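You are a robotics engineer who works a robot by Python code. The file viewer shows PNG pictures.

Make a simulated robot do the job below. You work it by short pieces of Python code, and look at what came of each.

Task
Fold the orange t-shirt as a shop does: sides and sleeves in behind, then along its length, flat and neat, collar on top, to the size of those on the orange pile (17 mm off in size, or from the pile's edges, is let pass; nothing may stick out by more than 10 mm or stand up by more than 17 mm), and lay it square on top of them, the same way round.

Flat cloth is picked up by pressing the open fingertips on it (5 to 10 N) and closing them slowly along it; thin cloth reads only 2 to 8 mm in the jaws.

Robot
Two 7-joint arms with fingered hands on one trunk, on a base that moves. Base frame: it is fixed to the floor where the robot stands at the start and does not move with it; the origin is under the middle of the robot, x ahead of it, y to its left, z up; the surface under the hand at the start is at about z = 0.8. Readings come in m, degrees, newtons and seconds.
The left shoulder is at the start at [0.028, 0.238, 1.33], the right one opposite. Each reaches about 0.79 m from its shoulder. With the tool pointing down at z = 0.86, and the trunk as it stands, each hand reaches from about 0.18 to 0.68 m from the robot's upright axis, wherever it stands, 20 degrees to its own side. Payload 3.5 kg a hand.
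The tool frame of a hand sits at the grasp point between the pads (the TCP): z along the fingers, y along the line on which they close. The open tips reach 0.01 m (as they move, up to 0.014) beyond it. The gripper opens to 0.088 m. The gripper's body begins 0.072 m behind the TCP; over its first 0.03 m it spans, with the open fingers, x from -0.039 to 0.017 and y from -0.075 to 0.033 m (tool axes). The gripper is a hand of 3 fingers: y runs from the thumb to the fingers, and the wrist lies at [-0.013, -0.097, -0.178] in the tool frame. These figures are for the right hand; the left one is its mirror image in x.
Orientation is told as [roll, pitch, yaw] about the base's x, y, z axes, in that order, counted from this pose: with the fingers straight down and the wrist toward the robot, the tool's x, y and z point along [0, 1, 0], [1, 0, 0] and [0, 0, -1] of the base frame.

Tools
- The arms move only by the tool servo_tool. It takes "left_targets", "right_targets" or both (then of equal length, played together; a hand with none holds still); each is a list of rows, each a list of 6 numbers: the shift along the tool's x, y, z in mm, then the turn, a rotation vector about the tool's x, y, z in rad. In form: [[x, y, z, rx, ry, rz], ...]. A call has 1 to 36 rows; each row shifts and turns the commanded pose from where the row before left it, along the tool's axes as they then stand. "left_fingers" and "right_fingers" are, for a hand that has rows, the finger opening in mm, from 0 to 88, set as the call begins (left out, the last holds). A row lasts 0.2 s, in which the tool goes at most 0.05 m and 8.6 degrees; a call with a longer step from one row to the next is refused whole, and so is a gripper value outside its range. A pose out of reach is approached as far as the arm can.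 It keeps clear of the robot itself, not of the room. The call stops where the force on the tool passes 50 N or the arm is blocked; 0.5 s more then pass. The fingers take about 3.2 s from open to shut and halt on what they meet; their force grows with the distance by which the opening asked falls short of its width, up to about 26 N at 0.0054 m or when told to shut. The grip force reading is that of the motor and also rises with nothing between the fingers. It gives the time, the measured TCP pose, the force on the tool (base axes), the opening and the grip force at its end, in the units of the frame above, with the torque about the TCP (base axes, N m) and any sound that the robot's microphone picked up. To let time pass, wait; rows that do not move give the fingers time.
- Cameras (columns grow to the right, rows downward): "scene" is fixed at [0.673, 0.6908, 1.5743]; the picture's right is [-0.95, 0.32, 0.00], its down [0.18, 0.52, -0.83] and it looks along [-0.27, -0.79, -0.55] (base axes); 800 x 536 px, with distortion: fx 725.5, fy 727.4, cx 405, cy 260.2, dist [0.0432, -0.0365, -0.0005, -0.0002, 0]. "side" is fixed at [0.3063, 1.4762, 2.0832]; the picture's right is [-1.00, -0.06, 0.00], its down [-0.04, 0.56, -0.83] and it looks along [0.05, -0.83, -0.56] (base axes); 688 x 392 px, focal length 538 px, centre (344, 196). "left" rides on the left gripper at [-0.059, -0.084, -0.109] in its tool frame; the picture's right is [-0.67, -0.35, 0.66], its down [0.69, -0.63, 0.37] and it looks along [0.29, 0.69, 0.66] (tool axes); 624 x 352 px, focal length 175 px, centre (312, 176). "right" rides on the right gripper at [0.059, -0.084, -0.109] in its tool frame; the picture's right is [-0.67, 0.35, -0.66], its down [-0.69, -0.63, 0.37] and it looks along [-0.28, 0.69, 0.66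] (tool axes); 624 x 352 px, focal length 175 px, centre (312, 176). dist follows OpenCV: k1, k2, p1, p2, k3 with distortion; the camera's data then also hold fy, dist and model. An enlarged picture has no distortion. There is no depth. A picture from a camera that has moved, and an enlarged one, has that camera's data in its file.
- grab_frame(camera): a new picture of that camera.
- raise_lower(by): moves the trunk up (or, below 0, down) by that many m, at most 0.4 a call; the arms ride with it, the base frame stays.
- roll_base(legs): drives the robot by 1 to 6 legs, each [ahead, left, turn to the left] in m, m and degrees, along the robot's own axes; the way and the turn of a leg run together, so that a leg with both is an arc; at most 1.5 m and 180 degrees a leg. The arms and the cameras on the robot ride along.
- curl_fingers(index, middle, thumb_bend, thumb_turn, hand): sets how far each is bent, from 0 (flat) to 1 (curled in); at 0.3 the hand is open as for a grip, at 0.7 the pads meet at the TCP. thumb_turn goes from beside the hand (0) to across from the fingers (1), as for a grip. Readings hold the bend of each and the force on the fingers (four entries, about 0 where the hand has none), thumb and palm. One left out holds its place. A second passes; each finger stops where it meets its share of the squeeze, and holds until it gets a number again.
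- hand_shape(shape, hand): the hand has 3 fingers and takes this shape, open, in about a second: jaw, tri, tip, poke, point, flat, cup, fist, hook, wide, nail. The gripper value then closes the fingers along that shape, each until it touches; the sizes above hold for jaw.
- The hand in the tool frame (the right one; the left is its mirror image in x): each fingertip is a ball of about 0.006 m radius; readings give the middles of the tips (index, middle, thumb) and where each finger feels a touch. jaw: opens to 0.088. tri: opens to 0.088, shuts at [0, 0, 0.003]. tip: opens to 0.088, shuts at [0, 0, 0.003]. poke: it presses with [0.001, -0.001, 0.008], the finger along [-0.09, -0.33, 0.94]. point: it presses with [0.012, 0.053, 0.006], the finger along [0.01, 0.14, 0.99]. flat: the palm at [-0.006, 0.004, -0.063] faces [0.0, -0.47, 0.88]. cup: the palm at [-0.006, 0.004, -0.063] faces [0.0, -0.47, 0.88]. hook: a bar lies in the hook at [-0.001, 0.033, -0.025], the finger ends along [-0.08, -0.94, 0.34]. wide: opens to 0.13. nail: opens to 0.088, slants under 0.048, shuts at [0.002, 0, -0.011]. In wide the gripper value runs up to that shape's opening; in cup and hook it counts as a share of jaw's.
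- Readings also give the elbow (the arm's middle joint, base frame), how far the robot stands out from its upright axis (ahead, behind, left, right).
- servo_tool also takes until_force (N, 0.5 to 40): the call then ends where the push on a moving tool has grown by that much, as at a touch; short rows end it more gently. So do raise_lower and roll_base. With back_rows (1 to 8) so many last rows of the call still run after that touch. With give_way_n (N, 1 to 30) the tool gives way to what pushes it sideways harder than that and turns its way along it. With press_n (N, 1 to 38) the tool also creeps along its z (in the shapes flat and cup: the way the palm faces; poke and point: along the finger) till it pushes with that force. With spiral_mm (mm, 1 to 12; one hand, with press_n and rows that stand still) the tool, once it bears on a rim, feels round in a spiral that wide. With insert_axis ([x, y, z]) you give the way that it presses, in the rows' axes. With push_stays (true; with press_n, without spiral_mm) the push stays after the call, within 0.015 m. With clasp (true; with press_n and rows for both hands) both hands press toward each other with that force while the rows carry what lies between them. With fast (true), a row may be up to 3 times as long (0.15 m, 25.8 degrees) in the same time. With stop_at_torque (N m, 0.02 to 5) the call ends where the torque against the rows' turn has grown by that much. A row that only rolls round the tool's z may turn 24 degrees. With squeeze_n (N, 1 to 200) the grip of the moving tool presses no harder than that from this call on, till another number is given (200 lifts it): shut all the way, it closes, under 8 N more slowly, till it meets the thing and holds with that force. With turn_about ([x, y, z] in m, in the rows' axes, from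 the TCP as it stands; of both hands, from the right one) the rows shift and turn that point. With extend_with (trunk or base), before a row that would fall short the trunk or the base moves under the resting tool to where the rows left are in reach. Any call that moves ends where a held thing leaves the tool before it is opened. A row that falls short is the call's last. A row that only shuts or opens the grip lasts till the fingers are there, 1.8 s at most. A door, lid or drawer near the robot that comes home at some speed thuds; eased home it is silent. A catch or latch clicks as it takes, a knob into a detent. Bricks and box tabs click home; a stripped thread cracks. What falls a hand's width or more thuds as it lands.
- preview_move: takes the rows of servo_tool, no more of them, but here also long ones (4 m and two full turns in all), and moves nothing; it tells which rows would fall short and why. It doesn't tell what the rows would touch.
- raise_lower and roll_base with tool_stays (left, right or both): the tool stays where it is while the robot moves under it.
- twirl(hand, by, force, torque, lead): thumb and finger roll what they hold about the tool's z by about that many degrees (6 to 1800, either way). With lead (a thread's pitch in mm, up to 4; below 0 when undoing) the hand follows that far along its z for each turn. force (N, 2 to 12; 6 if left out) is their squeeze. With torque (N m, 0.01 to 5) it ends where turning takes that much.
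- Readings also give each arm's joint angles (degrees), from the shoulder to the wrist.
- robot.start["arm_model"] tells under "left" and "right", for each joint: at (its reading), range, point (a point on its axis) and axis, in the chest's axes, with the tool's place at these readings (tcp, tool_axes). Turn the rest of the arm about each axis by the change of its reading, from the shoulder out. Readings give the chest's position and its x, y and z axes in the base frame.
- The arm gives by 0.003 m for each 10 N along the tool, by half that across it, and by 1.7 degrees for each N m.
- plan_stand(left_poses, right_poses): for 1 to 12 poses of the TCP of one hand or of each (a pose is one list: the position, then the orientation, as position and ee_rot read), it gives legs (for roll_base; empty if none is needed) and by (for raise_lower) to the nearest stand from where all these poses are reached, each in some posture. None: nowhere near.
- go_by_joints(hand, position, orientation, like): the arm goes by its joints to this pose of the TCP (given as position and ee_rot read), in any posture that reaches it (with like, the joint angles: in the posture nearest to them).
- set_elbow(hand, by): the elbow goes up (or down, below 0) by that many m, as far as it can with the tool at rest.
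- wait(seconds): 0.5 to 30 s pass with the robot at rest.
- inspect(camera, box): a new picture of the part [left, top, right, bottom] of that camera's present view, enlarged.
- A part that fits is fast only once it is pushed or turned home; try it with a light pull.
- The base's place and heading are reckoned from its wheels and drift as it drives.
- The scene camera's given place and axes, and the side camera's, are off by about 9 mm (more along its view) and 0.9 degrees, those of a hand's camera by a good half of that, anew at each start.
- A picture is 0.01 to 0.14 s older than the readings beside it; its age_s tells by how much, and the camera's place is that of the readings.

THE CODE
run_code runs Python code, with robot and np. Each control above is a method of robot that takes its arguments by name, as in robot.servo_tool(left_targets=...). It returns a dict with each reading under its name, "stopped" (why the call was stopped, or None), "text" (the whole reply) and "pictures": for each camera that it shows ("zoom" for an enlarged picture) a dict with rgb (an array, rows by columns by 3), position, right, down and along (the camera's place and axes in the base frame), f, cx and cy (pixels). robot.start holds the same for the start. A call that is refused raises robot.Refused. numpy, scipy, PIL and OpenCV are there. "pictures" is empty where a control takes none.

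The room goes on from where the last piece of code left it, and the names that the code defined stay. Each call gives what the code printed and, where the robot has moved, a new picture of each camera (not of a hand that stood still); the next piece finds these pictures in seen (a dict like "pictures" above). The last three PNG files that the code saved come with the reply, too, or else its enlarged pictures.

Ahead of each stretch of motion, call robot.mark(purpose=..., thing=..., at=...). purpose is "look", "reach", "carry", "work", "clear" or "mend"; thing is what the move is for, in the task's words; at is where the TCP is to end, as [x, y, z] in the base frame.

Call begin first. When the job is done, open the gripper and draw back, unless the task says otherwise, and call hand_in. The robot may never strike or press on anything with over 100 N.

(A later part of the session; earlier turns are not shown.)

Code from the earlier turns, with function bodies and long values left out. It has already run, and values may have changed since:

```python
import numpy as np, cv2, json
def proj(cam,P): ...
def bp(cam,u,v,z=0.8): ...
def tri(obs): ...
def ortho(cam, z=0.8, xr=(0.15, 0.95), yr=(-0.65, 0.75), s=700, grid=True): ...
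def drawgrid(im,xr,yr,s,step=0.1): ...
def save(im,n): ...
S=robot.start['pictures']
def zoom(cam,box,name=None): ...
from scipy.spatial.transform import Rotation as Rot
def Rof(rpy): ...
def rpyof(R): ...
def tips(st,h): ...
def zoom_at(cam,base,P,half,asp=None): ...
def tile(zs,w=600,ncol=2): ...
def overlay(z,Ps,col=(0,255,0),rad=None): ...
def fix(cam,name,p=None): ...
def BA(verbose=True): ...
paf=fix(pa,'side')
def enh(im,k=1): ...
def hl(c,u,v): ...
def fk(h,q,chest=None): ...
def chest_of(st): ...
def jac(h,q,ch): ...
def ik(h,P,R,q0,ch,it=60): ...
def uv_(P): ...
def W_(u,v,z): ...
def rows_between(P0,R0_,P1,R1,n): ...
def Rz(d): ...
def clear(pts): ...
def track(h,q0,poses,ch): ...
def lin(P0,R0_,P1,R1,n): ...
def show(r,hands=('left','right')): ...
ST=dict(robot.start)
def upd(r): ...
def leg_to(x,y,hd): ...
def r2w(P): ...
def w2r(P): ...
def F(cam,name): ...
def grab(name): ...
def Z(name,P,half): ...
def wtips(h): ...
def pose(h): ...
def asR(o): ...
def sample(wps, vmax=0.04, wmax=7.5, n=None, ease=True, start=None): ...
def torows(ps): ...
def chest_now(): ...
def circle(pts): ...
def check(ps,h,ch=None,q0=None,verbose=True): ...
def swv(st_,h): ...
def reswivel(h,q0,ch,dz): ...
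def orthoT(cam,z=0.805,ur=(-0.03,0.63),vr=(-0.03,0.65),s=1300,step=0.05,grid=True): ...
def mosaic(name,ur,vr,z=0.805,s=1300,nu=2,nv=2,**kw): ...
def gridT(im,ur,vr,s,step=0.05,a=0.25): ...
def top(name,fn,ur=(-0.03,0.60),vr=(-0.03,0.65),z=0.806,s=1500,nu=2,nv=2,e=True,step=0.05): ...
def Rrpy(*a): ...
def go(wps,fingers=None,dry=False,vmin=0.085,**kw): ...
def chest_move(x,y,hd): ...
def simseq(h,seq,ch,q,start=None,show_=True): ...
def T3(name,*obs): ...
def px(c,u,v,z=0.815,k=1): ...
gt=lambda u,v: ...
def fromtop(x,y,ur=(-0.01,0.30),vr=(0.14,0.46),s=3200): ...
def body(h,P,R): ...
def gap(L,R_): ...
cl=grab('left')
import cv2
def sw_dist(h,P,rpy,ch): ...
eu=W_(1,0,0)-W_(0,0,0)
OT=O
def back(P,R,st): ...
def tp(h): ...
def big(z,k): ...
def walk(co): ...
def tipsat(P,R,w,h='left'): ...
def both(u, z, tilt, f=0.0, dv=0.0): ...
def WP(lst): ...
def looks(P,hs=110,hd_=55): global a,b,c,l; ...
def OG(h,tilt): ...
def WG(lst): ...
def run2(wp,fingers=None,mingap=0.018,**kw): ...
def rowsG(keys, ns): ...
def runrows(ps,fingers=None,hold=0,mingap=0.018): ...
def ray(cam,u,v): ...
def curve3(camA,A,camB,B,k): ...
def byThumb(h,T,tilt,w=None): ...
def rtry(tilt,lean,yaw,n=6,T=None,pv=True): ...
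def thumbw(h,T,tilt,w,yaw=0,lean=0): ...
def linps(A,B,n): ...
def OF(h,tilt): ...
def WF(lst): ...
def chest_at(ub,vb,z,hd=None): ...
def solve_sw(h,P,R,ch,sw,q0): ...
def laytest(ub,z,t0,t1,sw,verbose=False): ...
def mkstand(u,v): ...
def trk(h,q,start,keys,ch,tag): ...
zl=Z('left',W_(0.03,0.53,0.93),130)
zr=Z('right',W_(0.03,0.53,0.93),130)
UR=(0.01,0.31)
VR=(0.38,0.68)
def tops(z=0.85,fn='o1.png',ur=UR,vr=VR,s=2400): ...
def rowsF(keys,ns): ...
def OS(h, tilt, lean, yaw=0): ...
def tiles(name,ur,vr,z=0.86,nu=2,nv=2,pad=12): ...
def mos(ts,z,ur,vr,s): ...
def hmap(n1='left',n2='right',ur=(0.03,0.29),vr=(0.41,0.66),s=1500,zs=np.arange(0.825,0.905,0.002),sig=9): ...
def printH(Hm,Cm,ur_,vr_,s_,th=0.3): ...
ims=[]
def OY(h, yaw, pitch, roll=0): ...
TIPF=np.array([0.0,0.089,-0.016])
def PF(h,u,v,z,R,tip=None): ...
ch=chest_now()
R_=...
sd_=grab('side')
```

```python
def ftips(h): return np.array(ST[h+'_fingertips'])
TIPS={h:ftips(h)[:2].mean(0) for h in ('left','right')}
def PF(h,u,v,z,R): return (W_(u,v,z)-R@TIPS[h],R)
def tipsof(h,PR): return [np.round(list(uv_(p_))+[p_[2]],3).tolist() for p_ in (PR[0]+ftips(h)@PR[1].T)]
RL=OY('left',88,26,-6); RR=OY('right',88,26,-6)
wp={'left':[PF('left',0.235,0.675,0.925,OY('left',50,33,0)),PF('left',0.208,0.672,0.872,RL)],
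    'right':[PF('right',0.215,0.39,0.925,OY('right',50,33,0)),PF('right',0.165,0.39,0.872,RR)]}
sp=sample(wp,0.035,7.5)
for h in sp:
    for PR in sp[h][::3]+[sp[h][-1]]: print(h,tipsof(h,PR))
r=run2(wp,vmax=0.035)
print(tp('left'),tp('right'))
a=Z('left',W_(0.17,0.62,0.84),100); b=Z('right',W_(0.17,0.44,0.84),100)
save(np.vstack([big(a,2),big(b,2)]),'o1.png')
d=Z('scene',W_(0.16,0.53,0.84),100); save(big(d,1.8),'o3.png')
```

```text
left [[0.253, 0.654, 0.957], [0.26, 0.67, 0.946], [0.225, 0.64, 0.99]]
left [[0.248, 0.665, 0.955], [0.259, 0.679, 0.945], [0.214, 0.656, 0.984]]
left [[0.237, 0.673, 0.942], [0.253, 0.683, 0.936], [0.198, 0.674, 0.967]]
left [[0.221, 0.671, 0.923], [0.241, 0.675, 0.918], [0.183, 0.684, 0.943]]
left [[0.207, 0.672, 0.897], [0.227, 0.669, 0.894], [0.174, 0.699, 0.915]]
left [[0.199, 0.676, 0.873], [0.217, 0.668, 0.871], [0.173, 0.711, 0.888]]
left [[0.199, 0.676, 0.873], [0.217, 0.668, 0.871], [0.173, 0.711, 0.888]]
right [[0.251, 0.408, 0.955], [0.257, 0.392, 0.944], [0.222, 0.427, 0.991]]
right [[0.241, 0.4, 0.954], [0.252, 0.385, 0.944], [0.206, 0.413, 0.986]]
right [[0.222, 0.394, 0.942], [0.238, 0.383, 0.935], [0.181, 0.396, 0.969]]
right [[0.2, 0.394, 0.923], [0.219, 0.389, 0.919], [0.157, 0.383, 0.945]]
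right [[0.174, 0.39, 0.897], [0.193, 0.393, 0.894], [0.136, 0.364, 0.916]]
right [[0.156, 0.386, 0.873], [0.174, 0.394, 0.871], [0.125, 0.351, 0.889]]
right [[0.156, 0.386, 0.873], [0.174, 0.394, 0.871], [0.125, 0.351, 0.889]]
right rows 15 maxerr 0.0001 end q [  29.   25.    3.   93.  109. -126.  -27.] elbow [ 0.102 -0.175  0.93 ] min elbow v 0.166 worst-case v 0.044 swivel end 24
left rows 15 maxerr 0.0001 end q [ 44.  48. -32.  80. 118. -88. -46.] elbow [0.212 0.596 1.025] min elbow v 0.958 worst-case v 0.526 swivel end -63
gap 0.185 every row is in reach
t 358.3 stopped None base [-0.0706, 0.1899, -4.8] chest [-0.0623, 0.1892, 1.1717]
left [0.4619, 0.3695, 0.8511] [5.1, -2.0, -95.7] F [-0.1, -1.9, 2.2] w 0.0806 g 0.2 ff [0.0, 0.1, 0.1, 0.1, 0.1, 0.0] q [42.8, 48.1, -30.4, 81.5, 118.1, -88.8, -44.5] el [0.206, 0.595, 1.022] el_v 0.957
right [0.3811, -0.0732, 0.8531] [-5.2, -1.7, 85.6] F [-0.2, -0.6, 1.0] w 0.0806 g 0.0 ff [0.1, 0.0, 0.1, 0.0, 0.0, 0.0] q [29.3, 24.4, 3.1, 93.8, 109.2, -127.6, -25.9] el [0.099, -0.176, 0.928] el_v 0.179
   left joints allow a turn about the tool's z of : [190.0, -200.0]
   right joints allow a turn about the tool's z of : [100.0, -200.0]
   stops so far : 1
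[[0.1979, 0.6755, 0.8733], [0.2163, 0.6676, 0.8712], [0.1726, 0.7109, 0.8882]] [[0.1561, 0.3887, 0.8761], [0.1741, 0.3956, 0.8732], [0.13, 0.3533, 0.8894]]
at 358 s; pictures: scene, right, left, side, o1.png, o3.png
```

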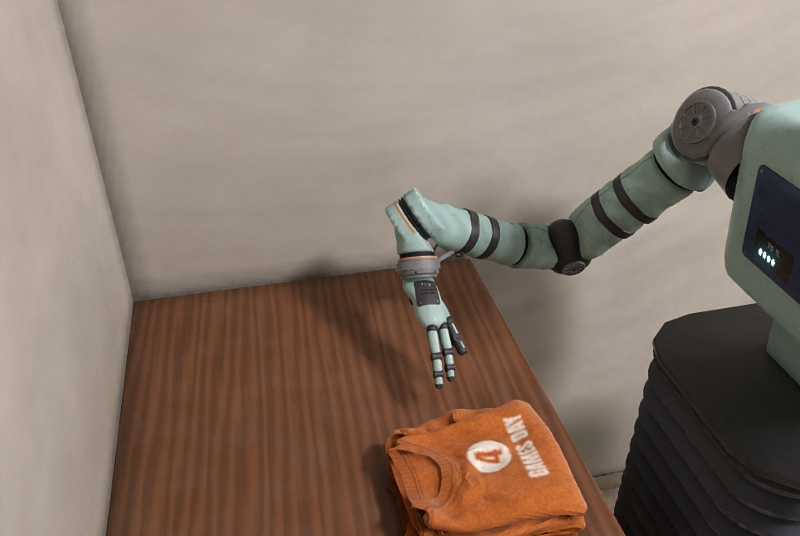

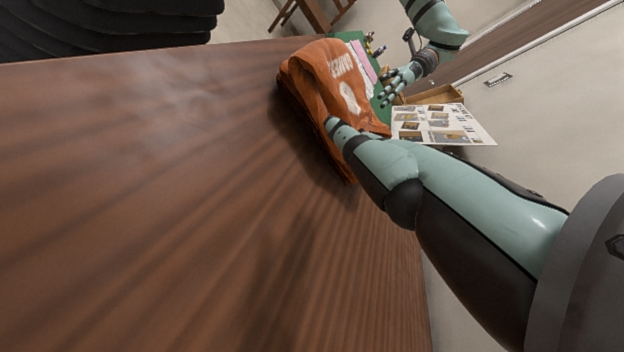

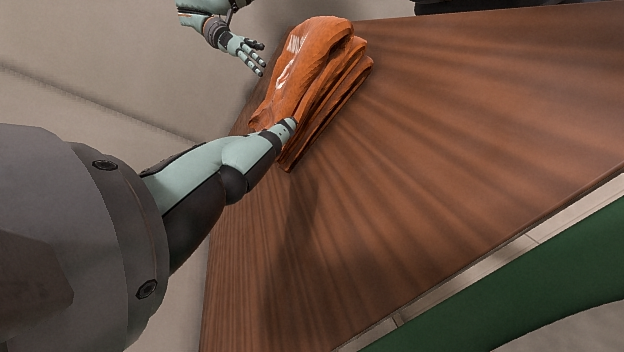

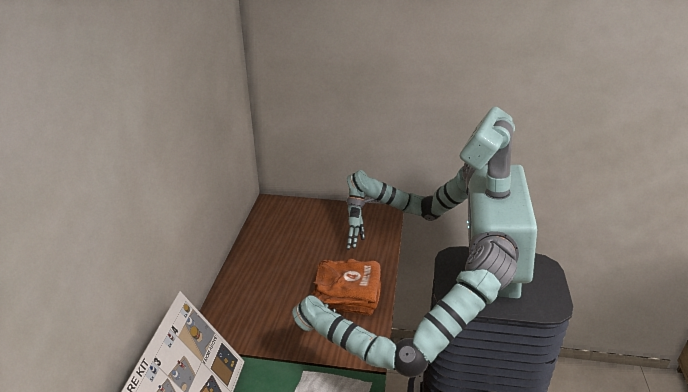

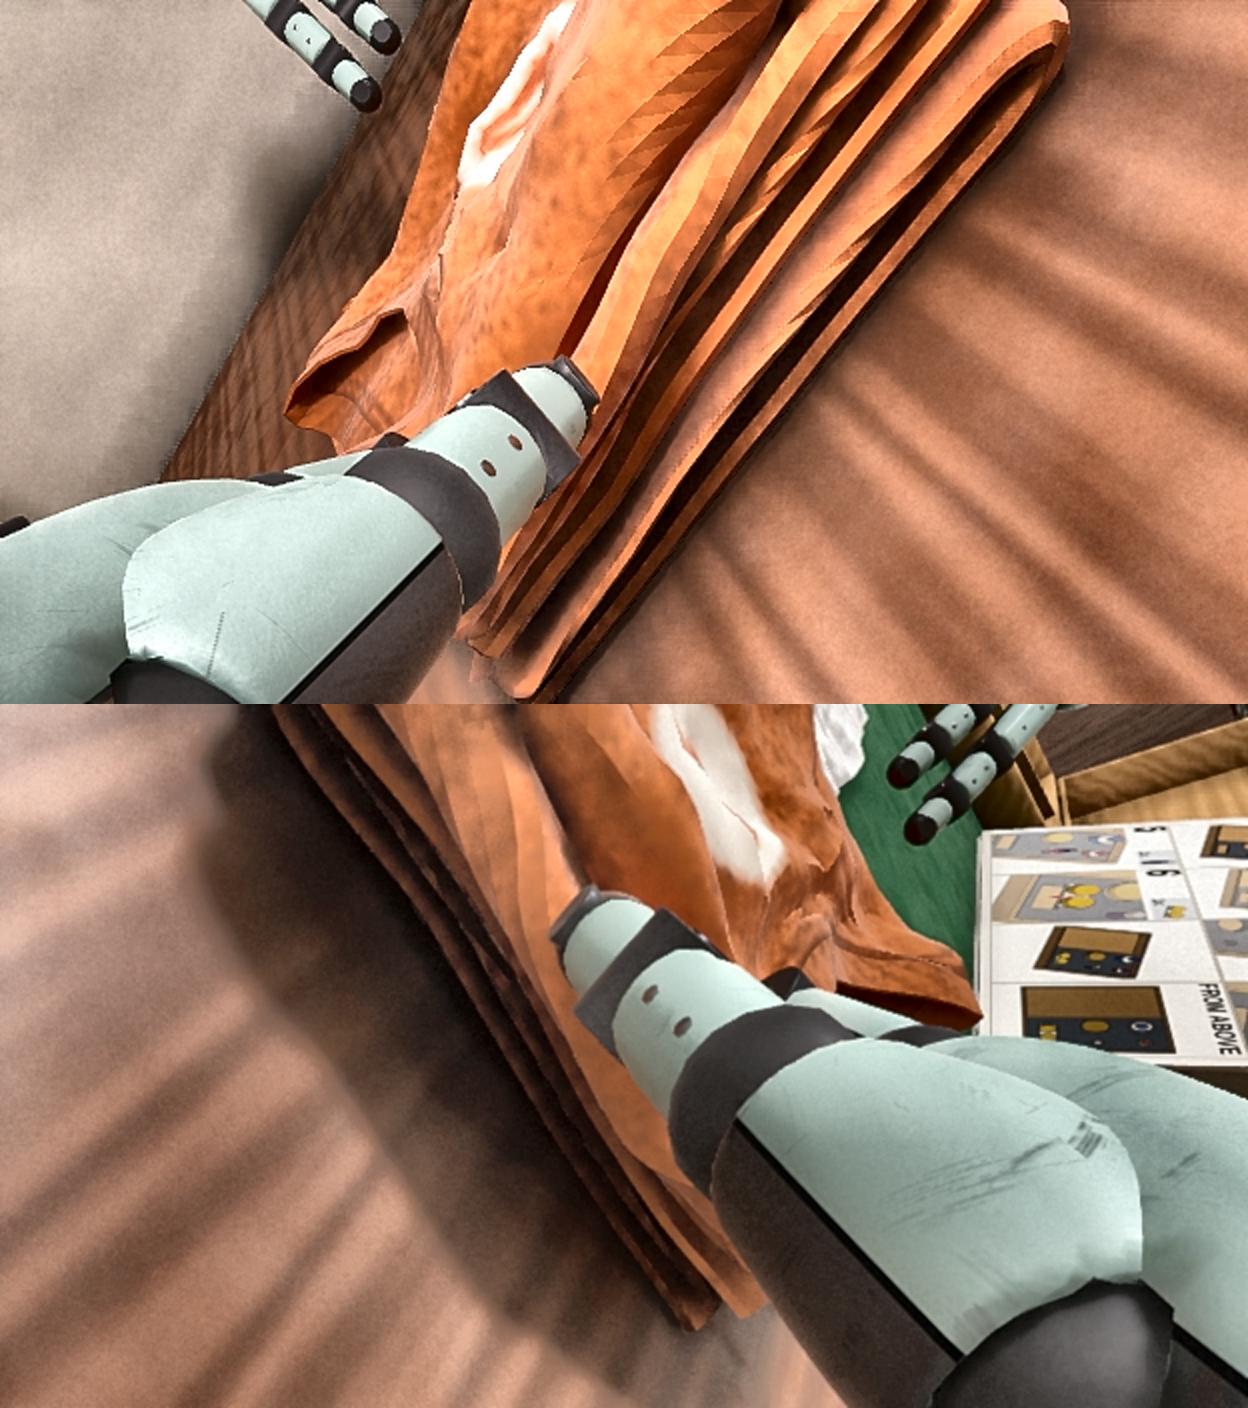

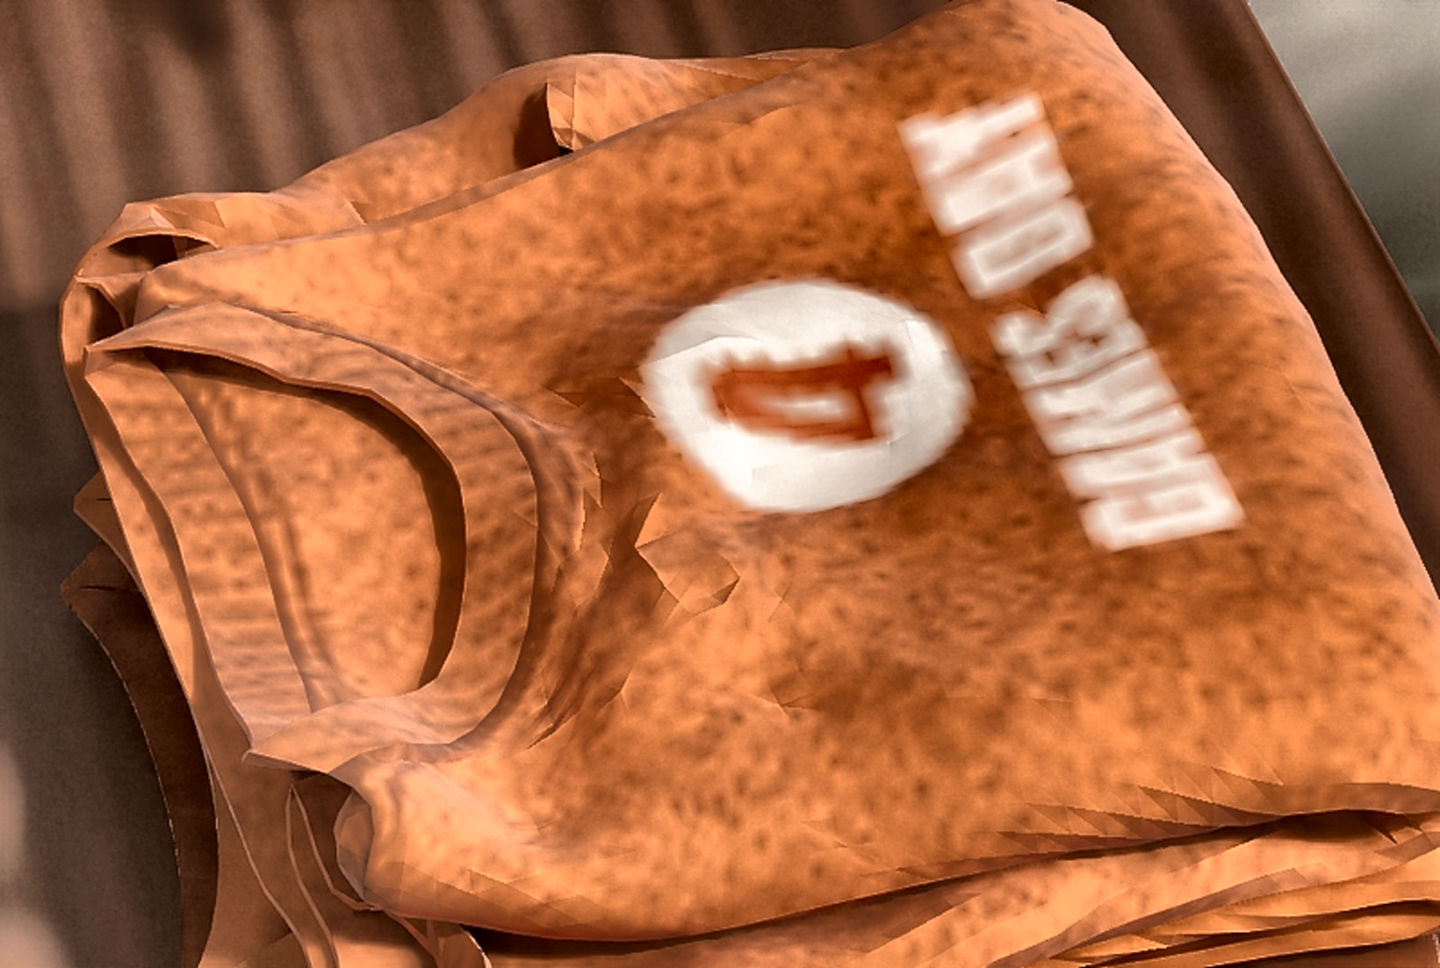

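```python
def sideview(name,v,ur=(0.02,0.30),zr=(0.79,0.91),s=5000,nu=2):
    H=int((zr[1]-zr[0])*s); W=int((ur[1]-ur[0])*s); out=np.zeros((H,W,3),'u1')
    uu=ur[0]+(np.arange(W)+.5)/s; zz=zr[1]-(np.arange(H)+.5)/s; UU,ZZ=np.meshgrid(uu,zz)
    P=W_(0,v,0)+UU[...,None]*eu+ZZ[...,None]*np.array([0,0,1.])
    base=F(S[name],name) if name in('scene','side') else grab(name); Hh_,Ww=base['rgb'].shape[:2]
    for i in range(nu):
        sl_=slice(i*W//nu,(i+1)*W//nu); uv,_=proj(base,P[::20,sl_][:,::20].reshape(-1,3))
        l_,t=np.maximum(uv.min(0)-4,0); r_,b_=np.minimum(uv.max(0)+5,[Ww,Hh_])
        if r_-l_<8 or b_-t<8: continue
        zc=F(zoom(name,[l_,t,r_,b_]),name); uv,_=proj(zc,P[:,sl_])
        out[:,sl_]=cv2.remap(zc['rgb'],uv[...,0].astype('f4'),uv[...,1].astype('f4'),cv2.INTER_CUBIC)
    im=cv2.addWeighted(out,0.4,enh(out),0.6,0); ov=im.copy()
    for u_ in np.arange(np.ceil(ur[0]/.02)*.02,ur[1],.02): x=int((u_-ur[0])*s); cv2.line(ov,(x,0),(x,H),(0,255,255),1); cv2.putText(im,'%.2f'%u_,(x+2,12),0,0.45,(255,255,0),1)
    for z_ in np.arange(0.8,zr[1],.01): y=int((zr[1]-z_)*s); cv2.line(ov,(0,y),(W,y),(0,255,255),1); cv2.putText(im,'%.2f'%z_,(2,y-2),0,0.45,(255,255,0),1)
    return cv2.addWeighted(im,0.8,ov,0.2,0)
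save(np.vstack([sideview('left',0.622),sideview('right',0.445)]),'o1.png')
save(np.vstack([sideview('scene',0.622),sideview('side',0.622)]),'o2.png')
for h in('left','right'): c_=grab(h); print(uv_(c_['position']),c_['position'][2])
```

```text
[0.144 0.849] 0.9512955020661172
[0.105 0.234] 0.9474745468442147
at 358 s; pictures: o1.png, o2.png
```

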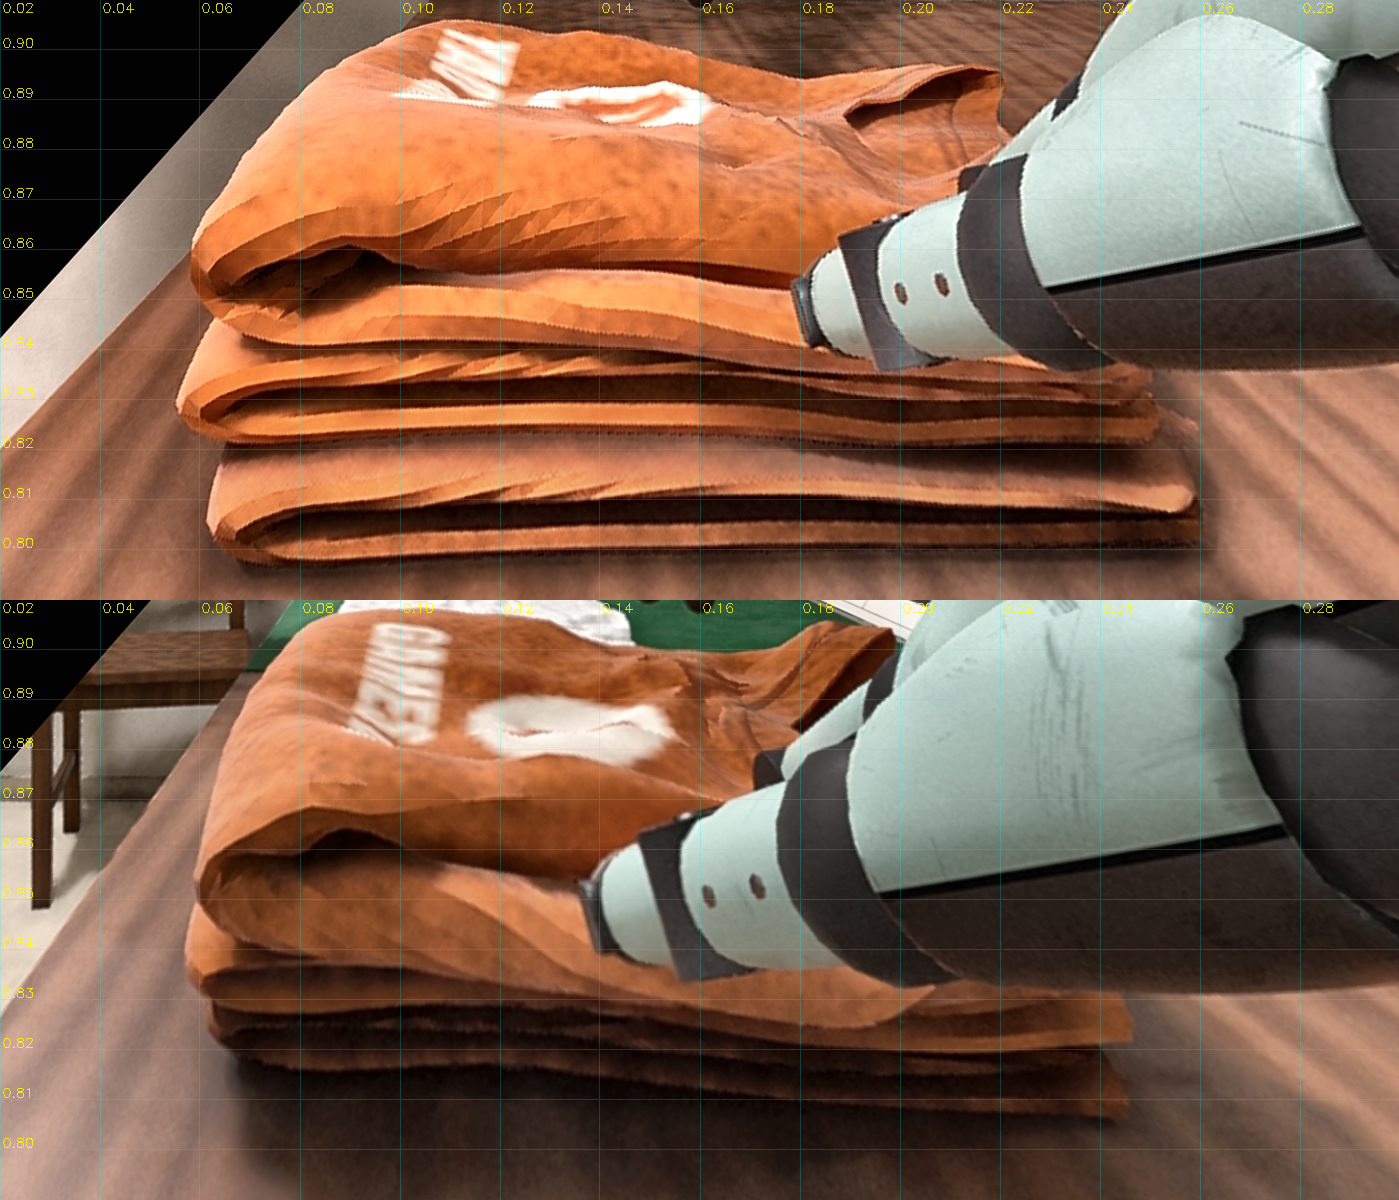

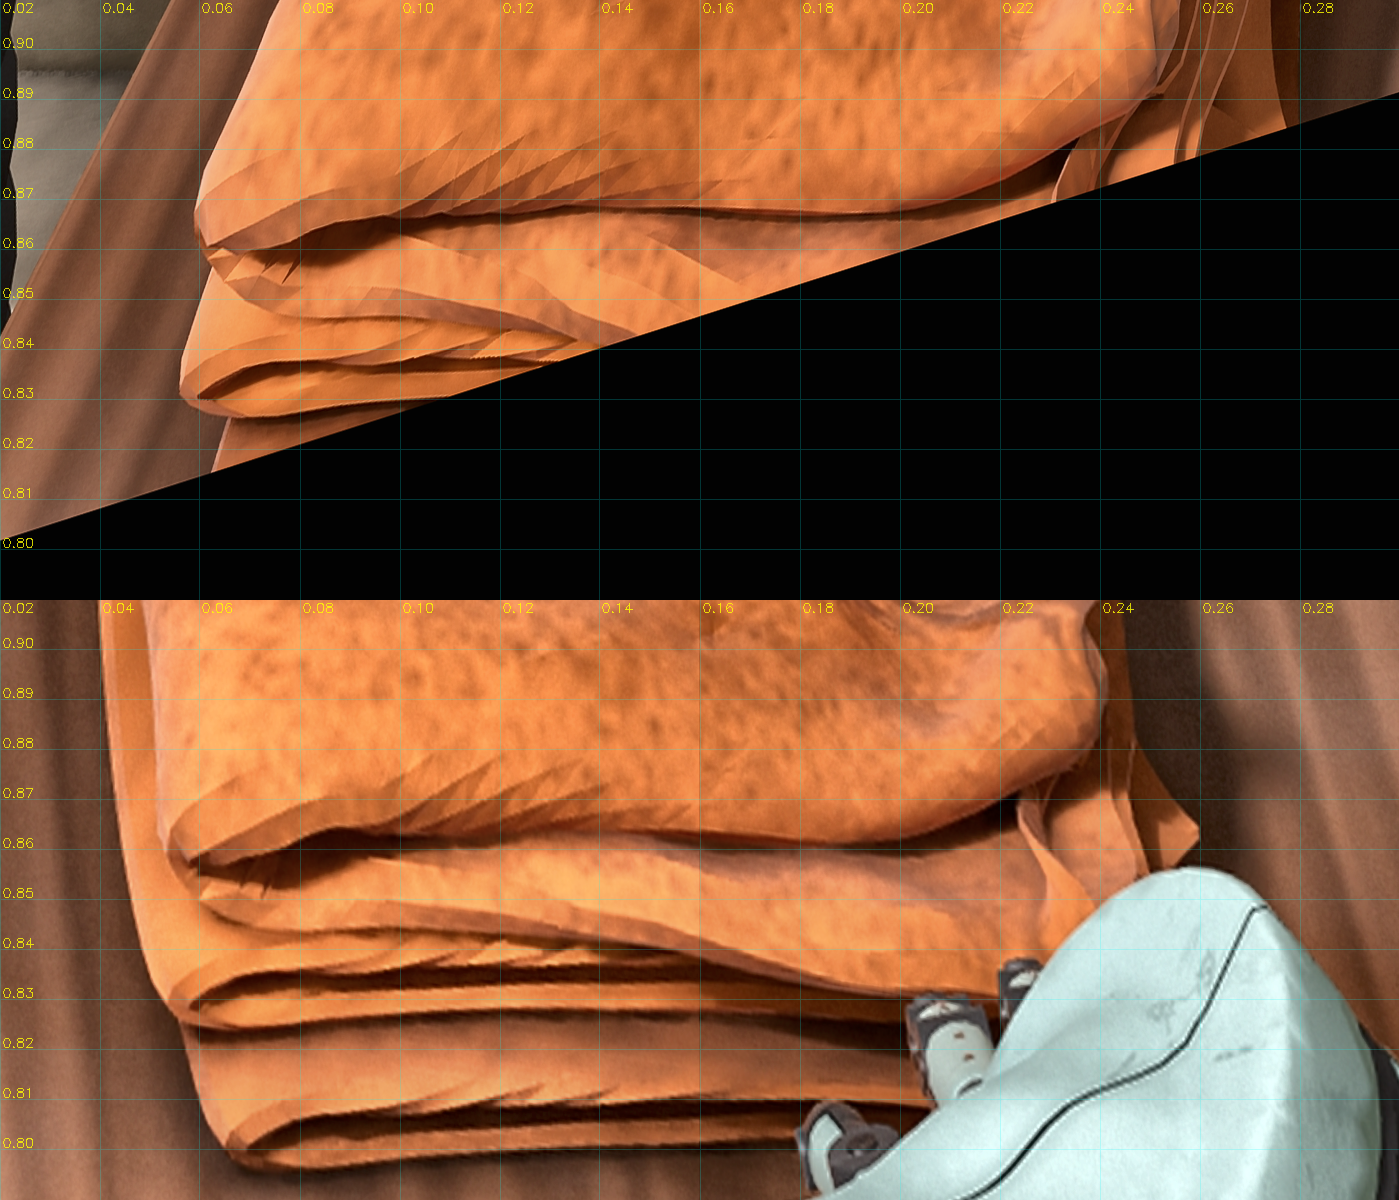

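```python
robot.mark(purpose='work',thing='sides of the lower half of the orange t-shirt (tuck in)',at=PF('left',0.208,0.595,0.85,RL)[0].round(3).tolist())
wp={'left':[PF('left',0.208,0.652,0.859,RL),PF('left',0.208,0.638,0.852,RL),PF('left',0.208,0.622,0.851,RL)],
    'right':[PF('right',0.165,0.412,0.857,RR),PF('right',0.165,0.427,0.851,RR),PF('right',0.165,0.443,0.850,RR)]}
r=run2(wp,vmax=0.008)
print(tp('left'),tp('right'))
def look3():
    save(np.vstack([sideview('left',0.622),sideview('right',0.445)]),'o1.png')
    d=Z('scene',W_(0.16,0.53,0.84),115); save(big(d,1.8),'o2.png')
    d=Z('side',W_(0.16,0.54,0.84),52); save(big(d,2),'o3.png')
look3()
```

```text
right rows 10 maxerr 0.0001 end q [  29.   16.    1.   93.   99. -124.  -28.] elbow [ 0.105 -0.134  0.913] min elbow v 0.185 worst-case v 0.059 swivel end 17
left rows 10 maxerr 0.0001 end q [ 44.  42. -34.  81. 111. -85. -43.] elbow [0.219 0.568 1.004] min elbow v 0.931 worst-case v 0.623 swivel end -59
gap 0.273 every row is in reach
t 360.8 stopped None base [-0.0706, 0.1899, -4.8] chest [-0.0623, 0.1893, 1.1719]
left [0.4588, 0.3208, 0.8301] [5.6, -1.7, -95.7] F [-0.6, 0.5, 1.8] w 0.0806 g 0.1 ff [0.1, 0.1, 0.0, 0.0, 0.0, 0.0] q [43.7, 42.3, -33.6, 81.7, 110.7, -84.3, -42.3] el [0.214, 0.569, 1.006] el_v 0.932
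right [0.3855, -0.021, 0.8319] [-5.5, -1.9, 86.0] F [0.2, -0.7, 0.4] w 0.0806 g 0.2 ff [0.2, 0.1, 0.1, 0.0, 0.0, 0.0] q [29.1, 16.8, 0.4, 93.8, 99.6, -123.9, -27.8] el [0.1, -0.137, 0.913] el_v 0.218
   left joints allow a turn about the tool's z of : [190.0, -170.0]
   right joints allow a turn about the tool's z of : [80.0, -200.0]
   stops so far : 1
[[0.1988, 0.6266, 0.8517], [0.2172, 0.6187, 0.8498], [0.1734, 0.6619, 0.8667]] [[0.1553, 0.441, 0.8551], [0.1733, 0.448, 0.8523], [0.1294, 0.4053, 0.8682]]
at 361 s; pictures: scene, right, left, side, o1.png, o2.png, o3.png
```

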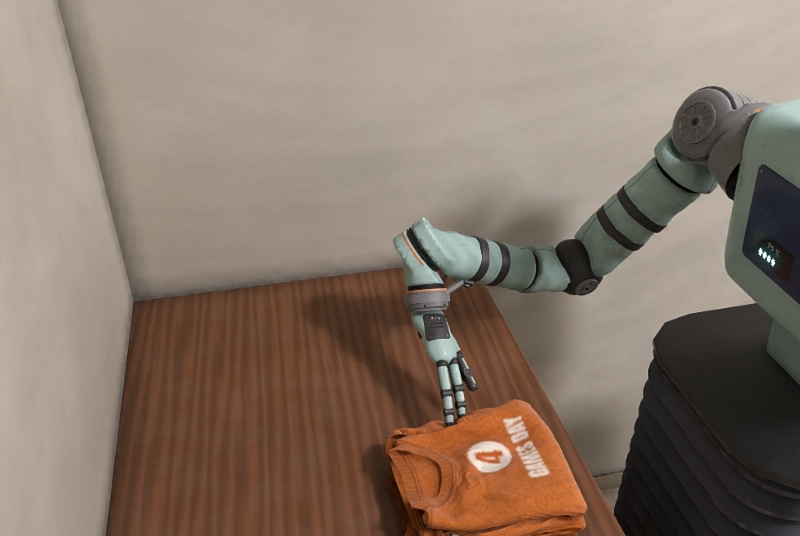

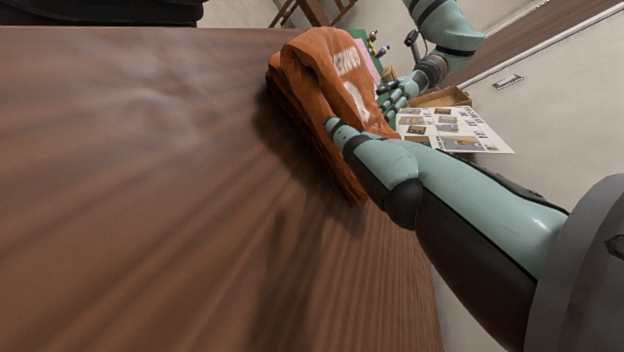

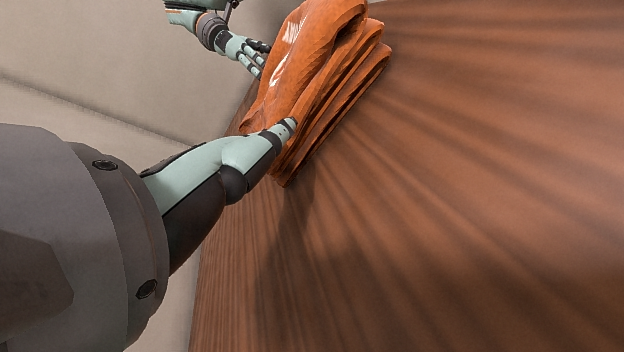

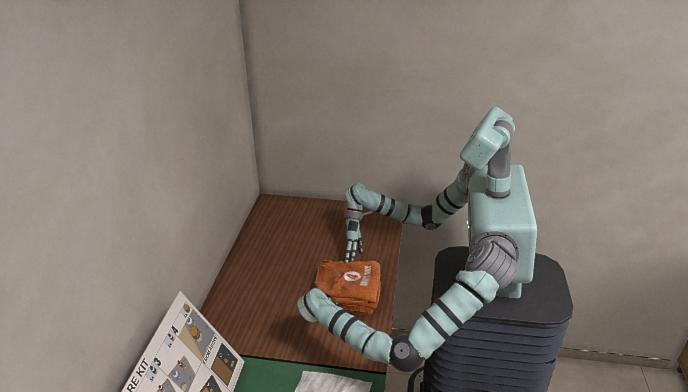

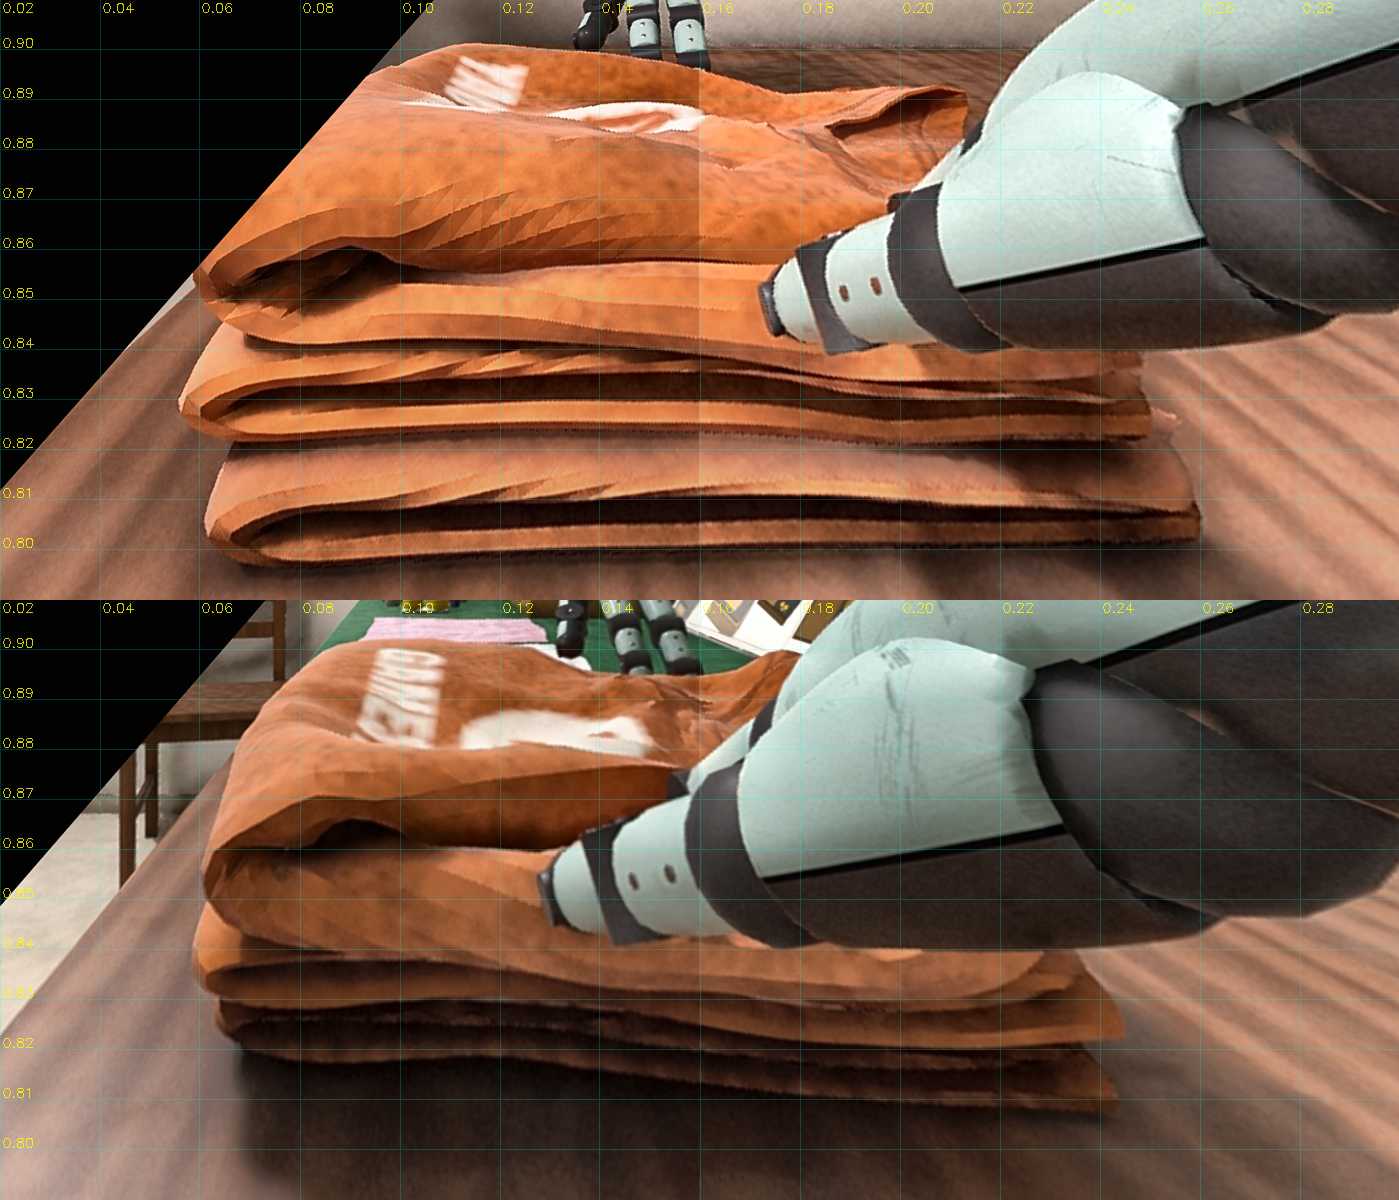

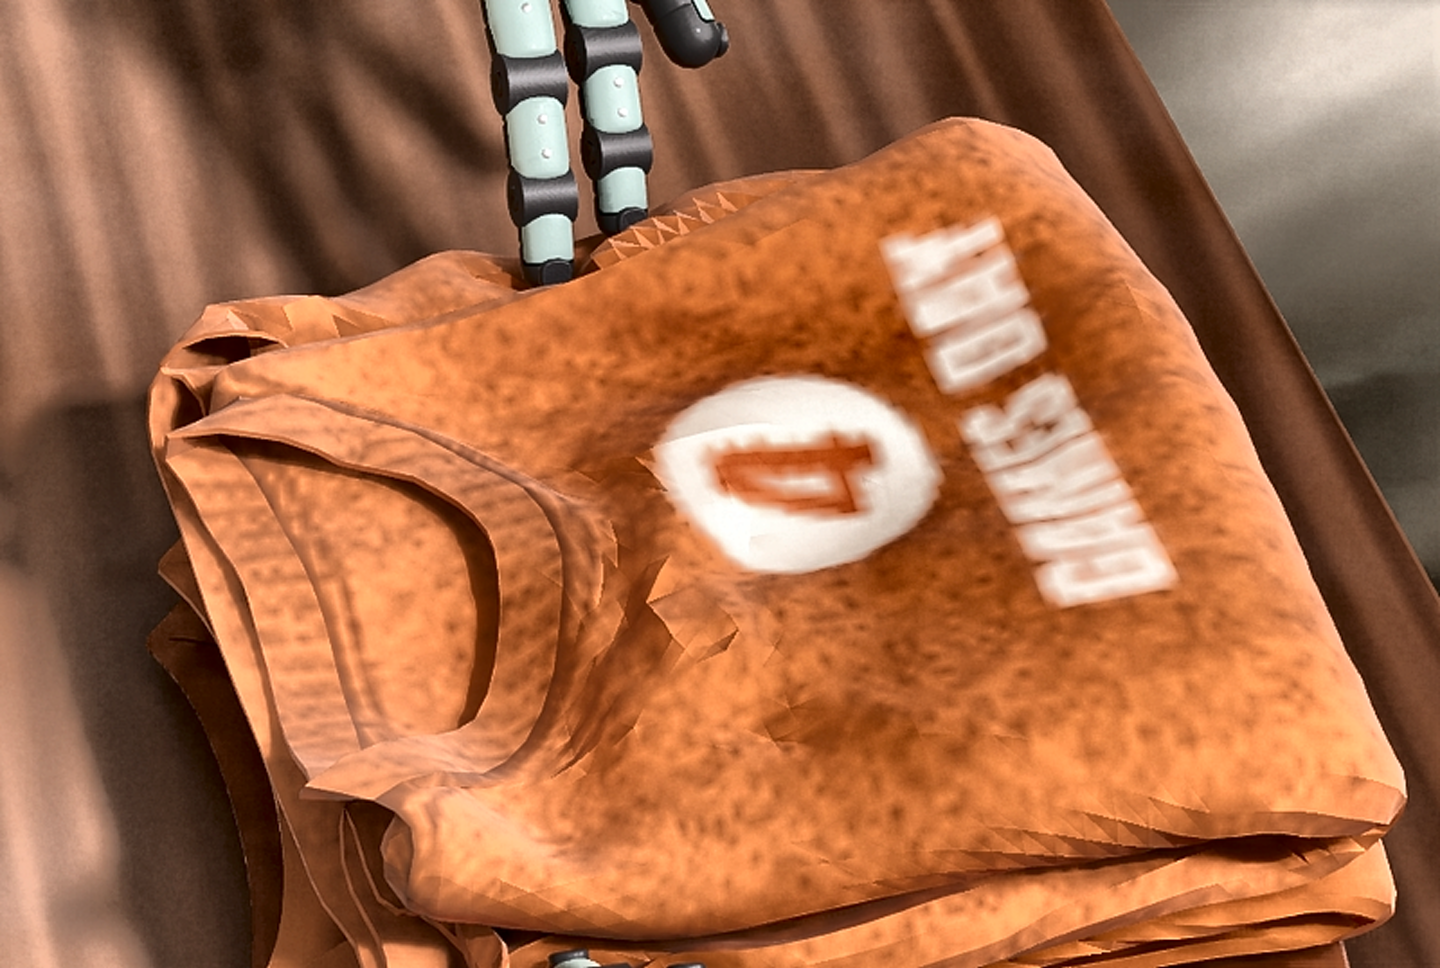

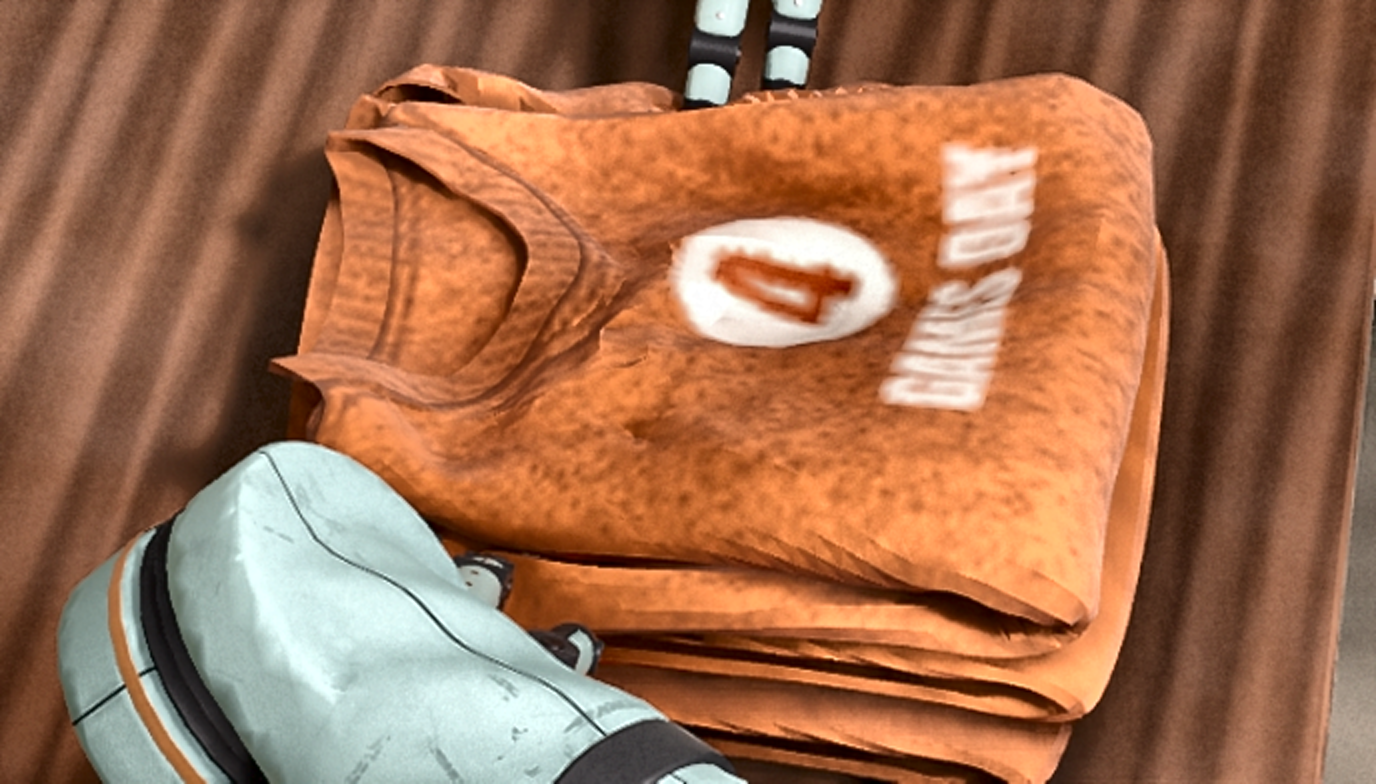

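```python
wp={'left':[PF('left',0.208,0.612,0.848,RL),PF('left',0.208,0.596,0.848,RL)],
    'right':[PF('right',0.165,0.453,0.846,RR),PF('right',0.165,0.469,0.846,RR)]}
r=run2(wp,vmax=0.006)
print(tp('left'),tp('right'))
look3()
```

```text
right rows 7 maxerr 0.0001 end q [  30.   14.   -1.   93.   95. -122.  -28.] elbow [ 0.108 -0.118  0.91 ] min elbow v 0.223 worst-case v 0.083 swivel end 15
left rows 7 maxerr 0.0001 end q [ 45.  39. -35.  81. 108. -83. -41.] elbow [0.225 0.554 1.   ] min elbow v 0.918 worst-case v 0.609 swivel end -58
gap 0.221 every row is in reach
t 362.7 stopped None base [-0.0706, 0.1899, -4.8] chest [-0.0623, 0.1893, 1.1719]
left [0.4567, 0.2941, 0.8267] [5.4, -2.2, -95.7] F [1.5, 1.1, 0.5] w 0.0806 g 0.0 ff [0.0, 0.0, 0.1, 0.0, 0.0, 0.1] q [44.7, 39.5, -35.0, 81.5, 108.3, -82.8, -40.6] el [0.219, 0.555, 1.001] el_v 0.918
right [0.387, 0.006, 0.8272] [-5.5, -1.9, 85.9] F [0.3, -0.8, 0.3] w 0.0806 g 0.0 ff [0.1, 0.0, 0.1, 0.1, 0.0, 0.0] q [29.4, 14.1, -1.9, 93.9, 95.6, -121.5, -27.6] el [0.102, -0.122, 0.91] el_v 0.234
   left joints allow a turn about the tool's z of : [200.0, -160.0]
   right joints allow a turn about the tool's z of : [70.0, -210.0]
   stops so far : 1
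[[0.1993, 0.6006, 0.8504], [0.2175, 0.5921, 0.8471], [0.1737, 0.6354, 0.8638]] [[0.1546, 0.4667, 0.8507], [0.1736, 0.4753, 0.8468], [0.1287, 0.4324, 0.8635]]
at 363 s; pictures: scene, right, left, side, o1.png, o2.png, o3.png
```

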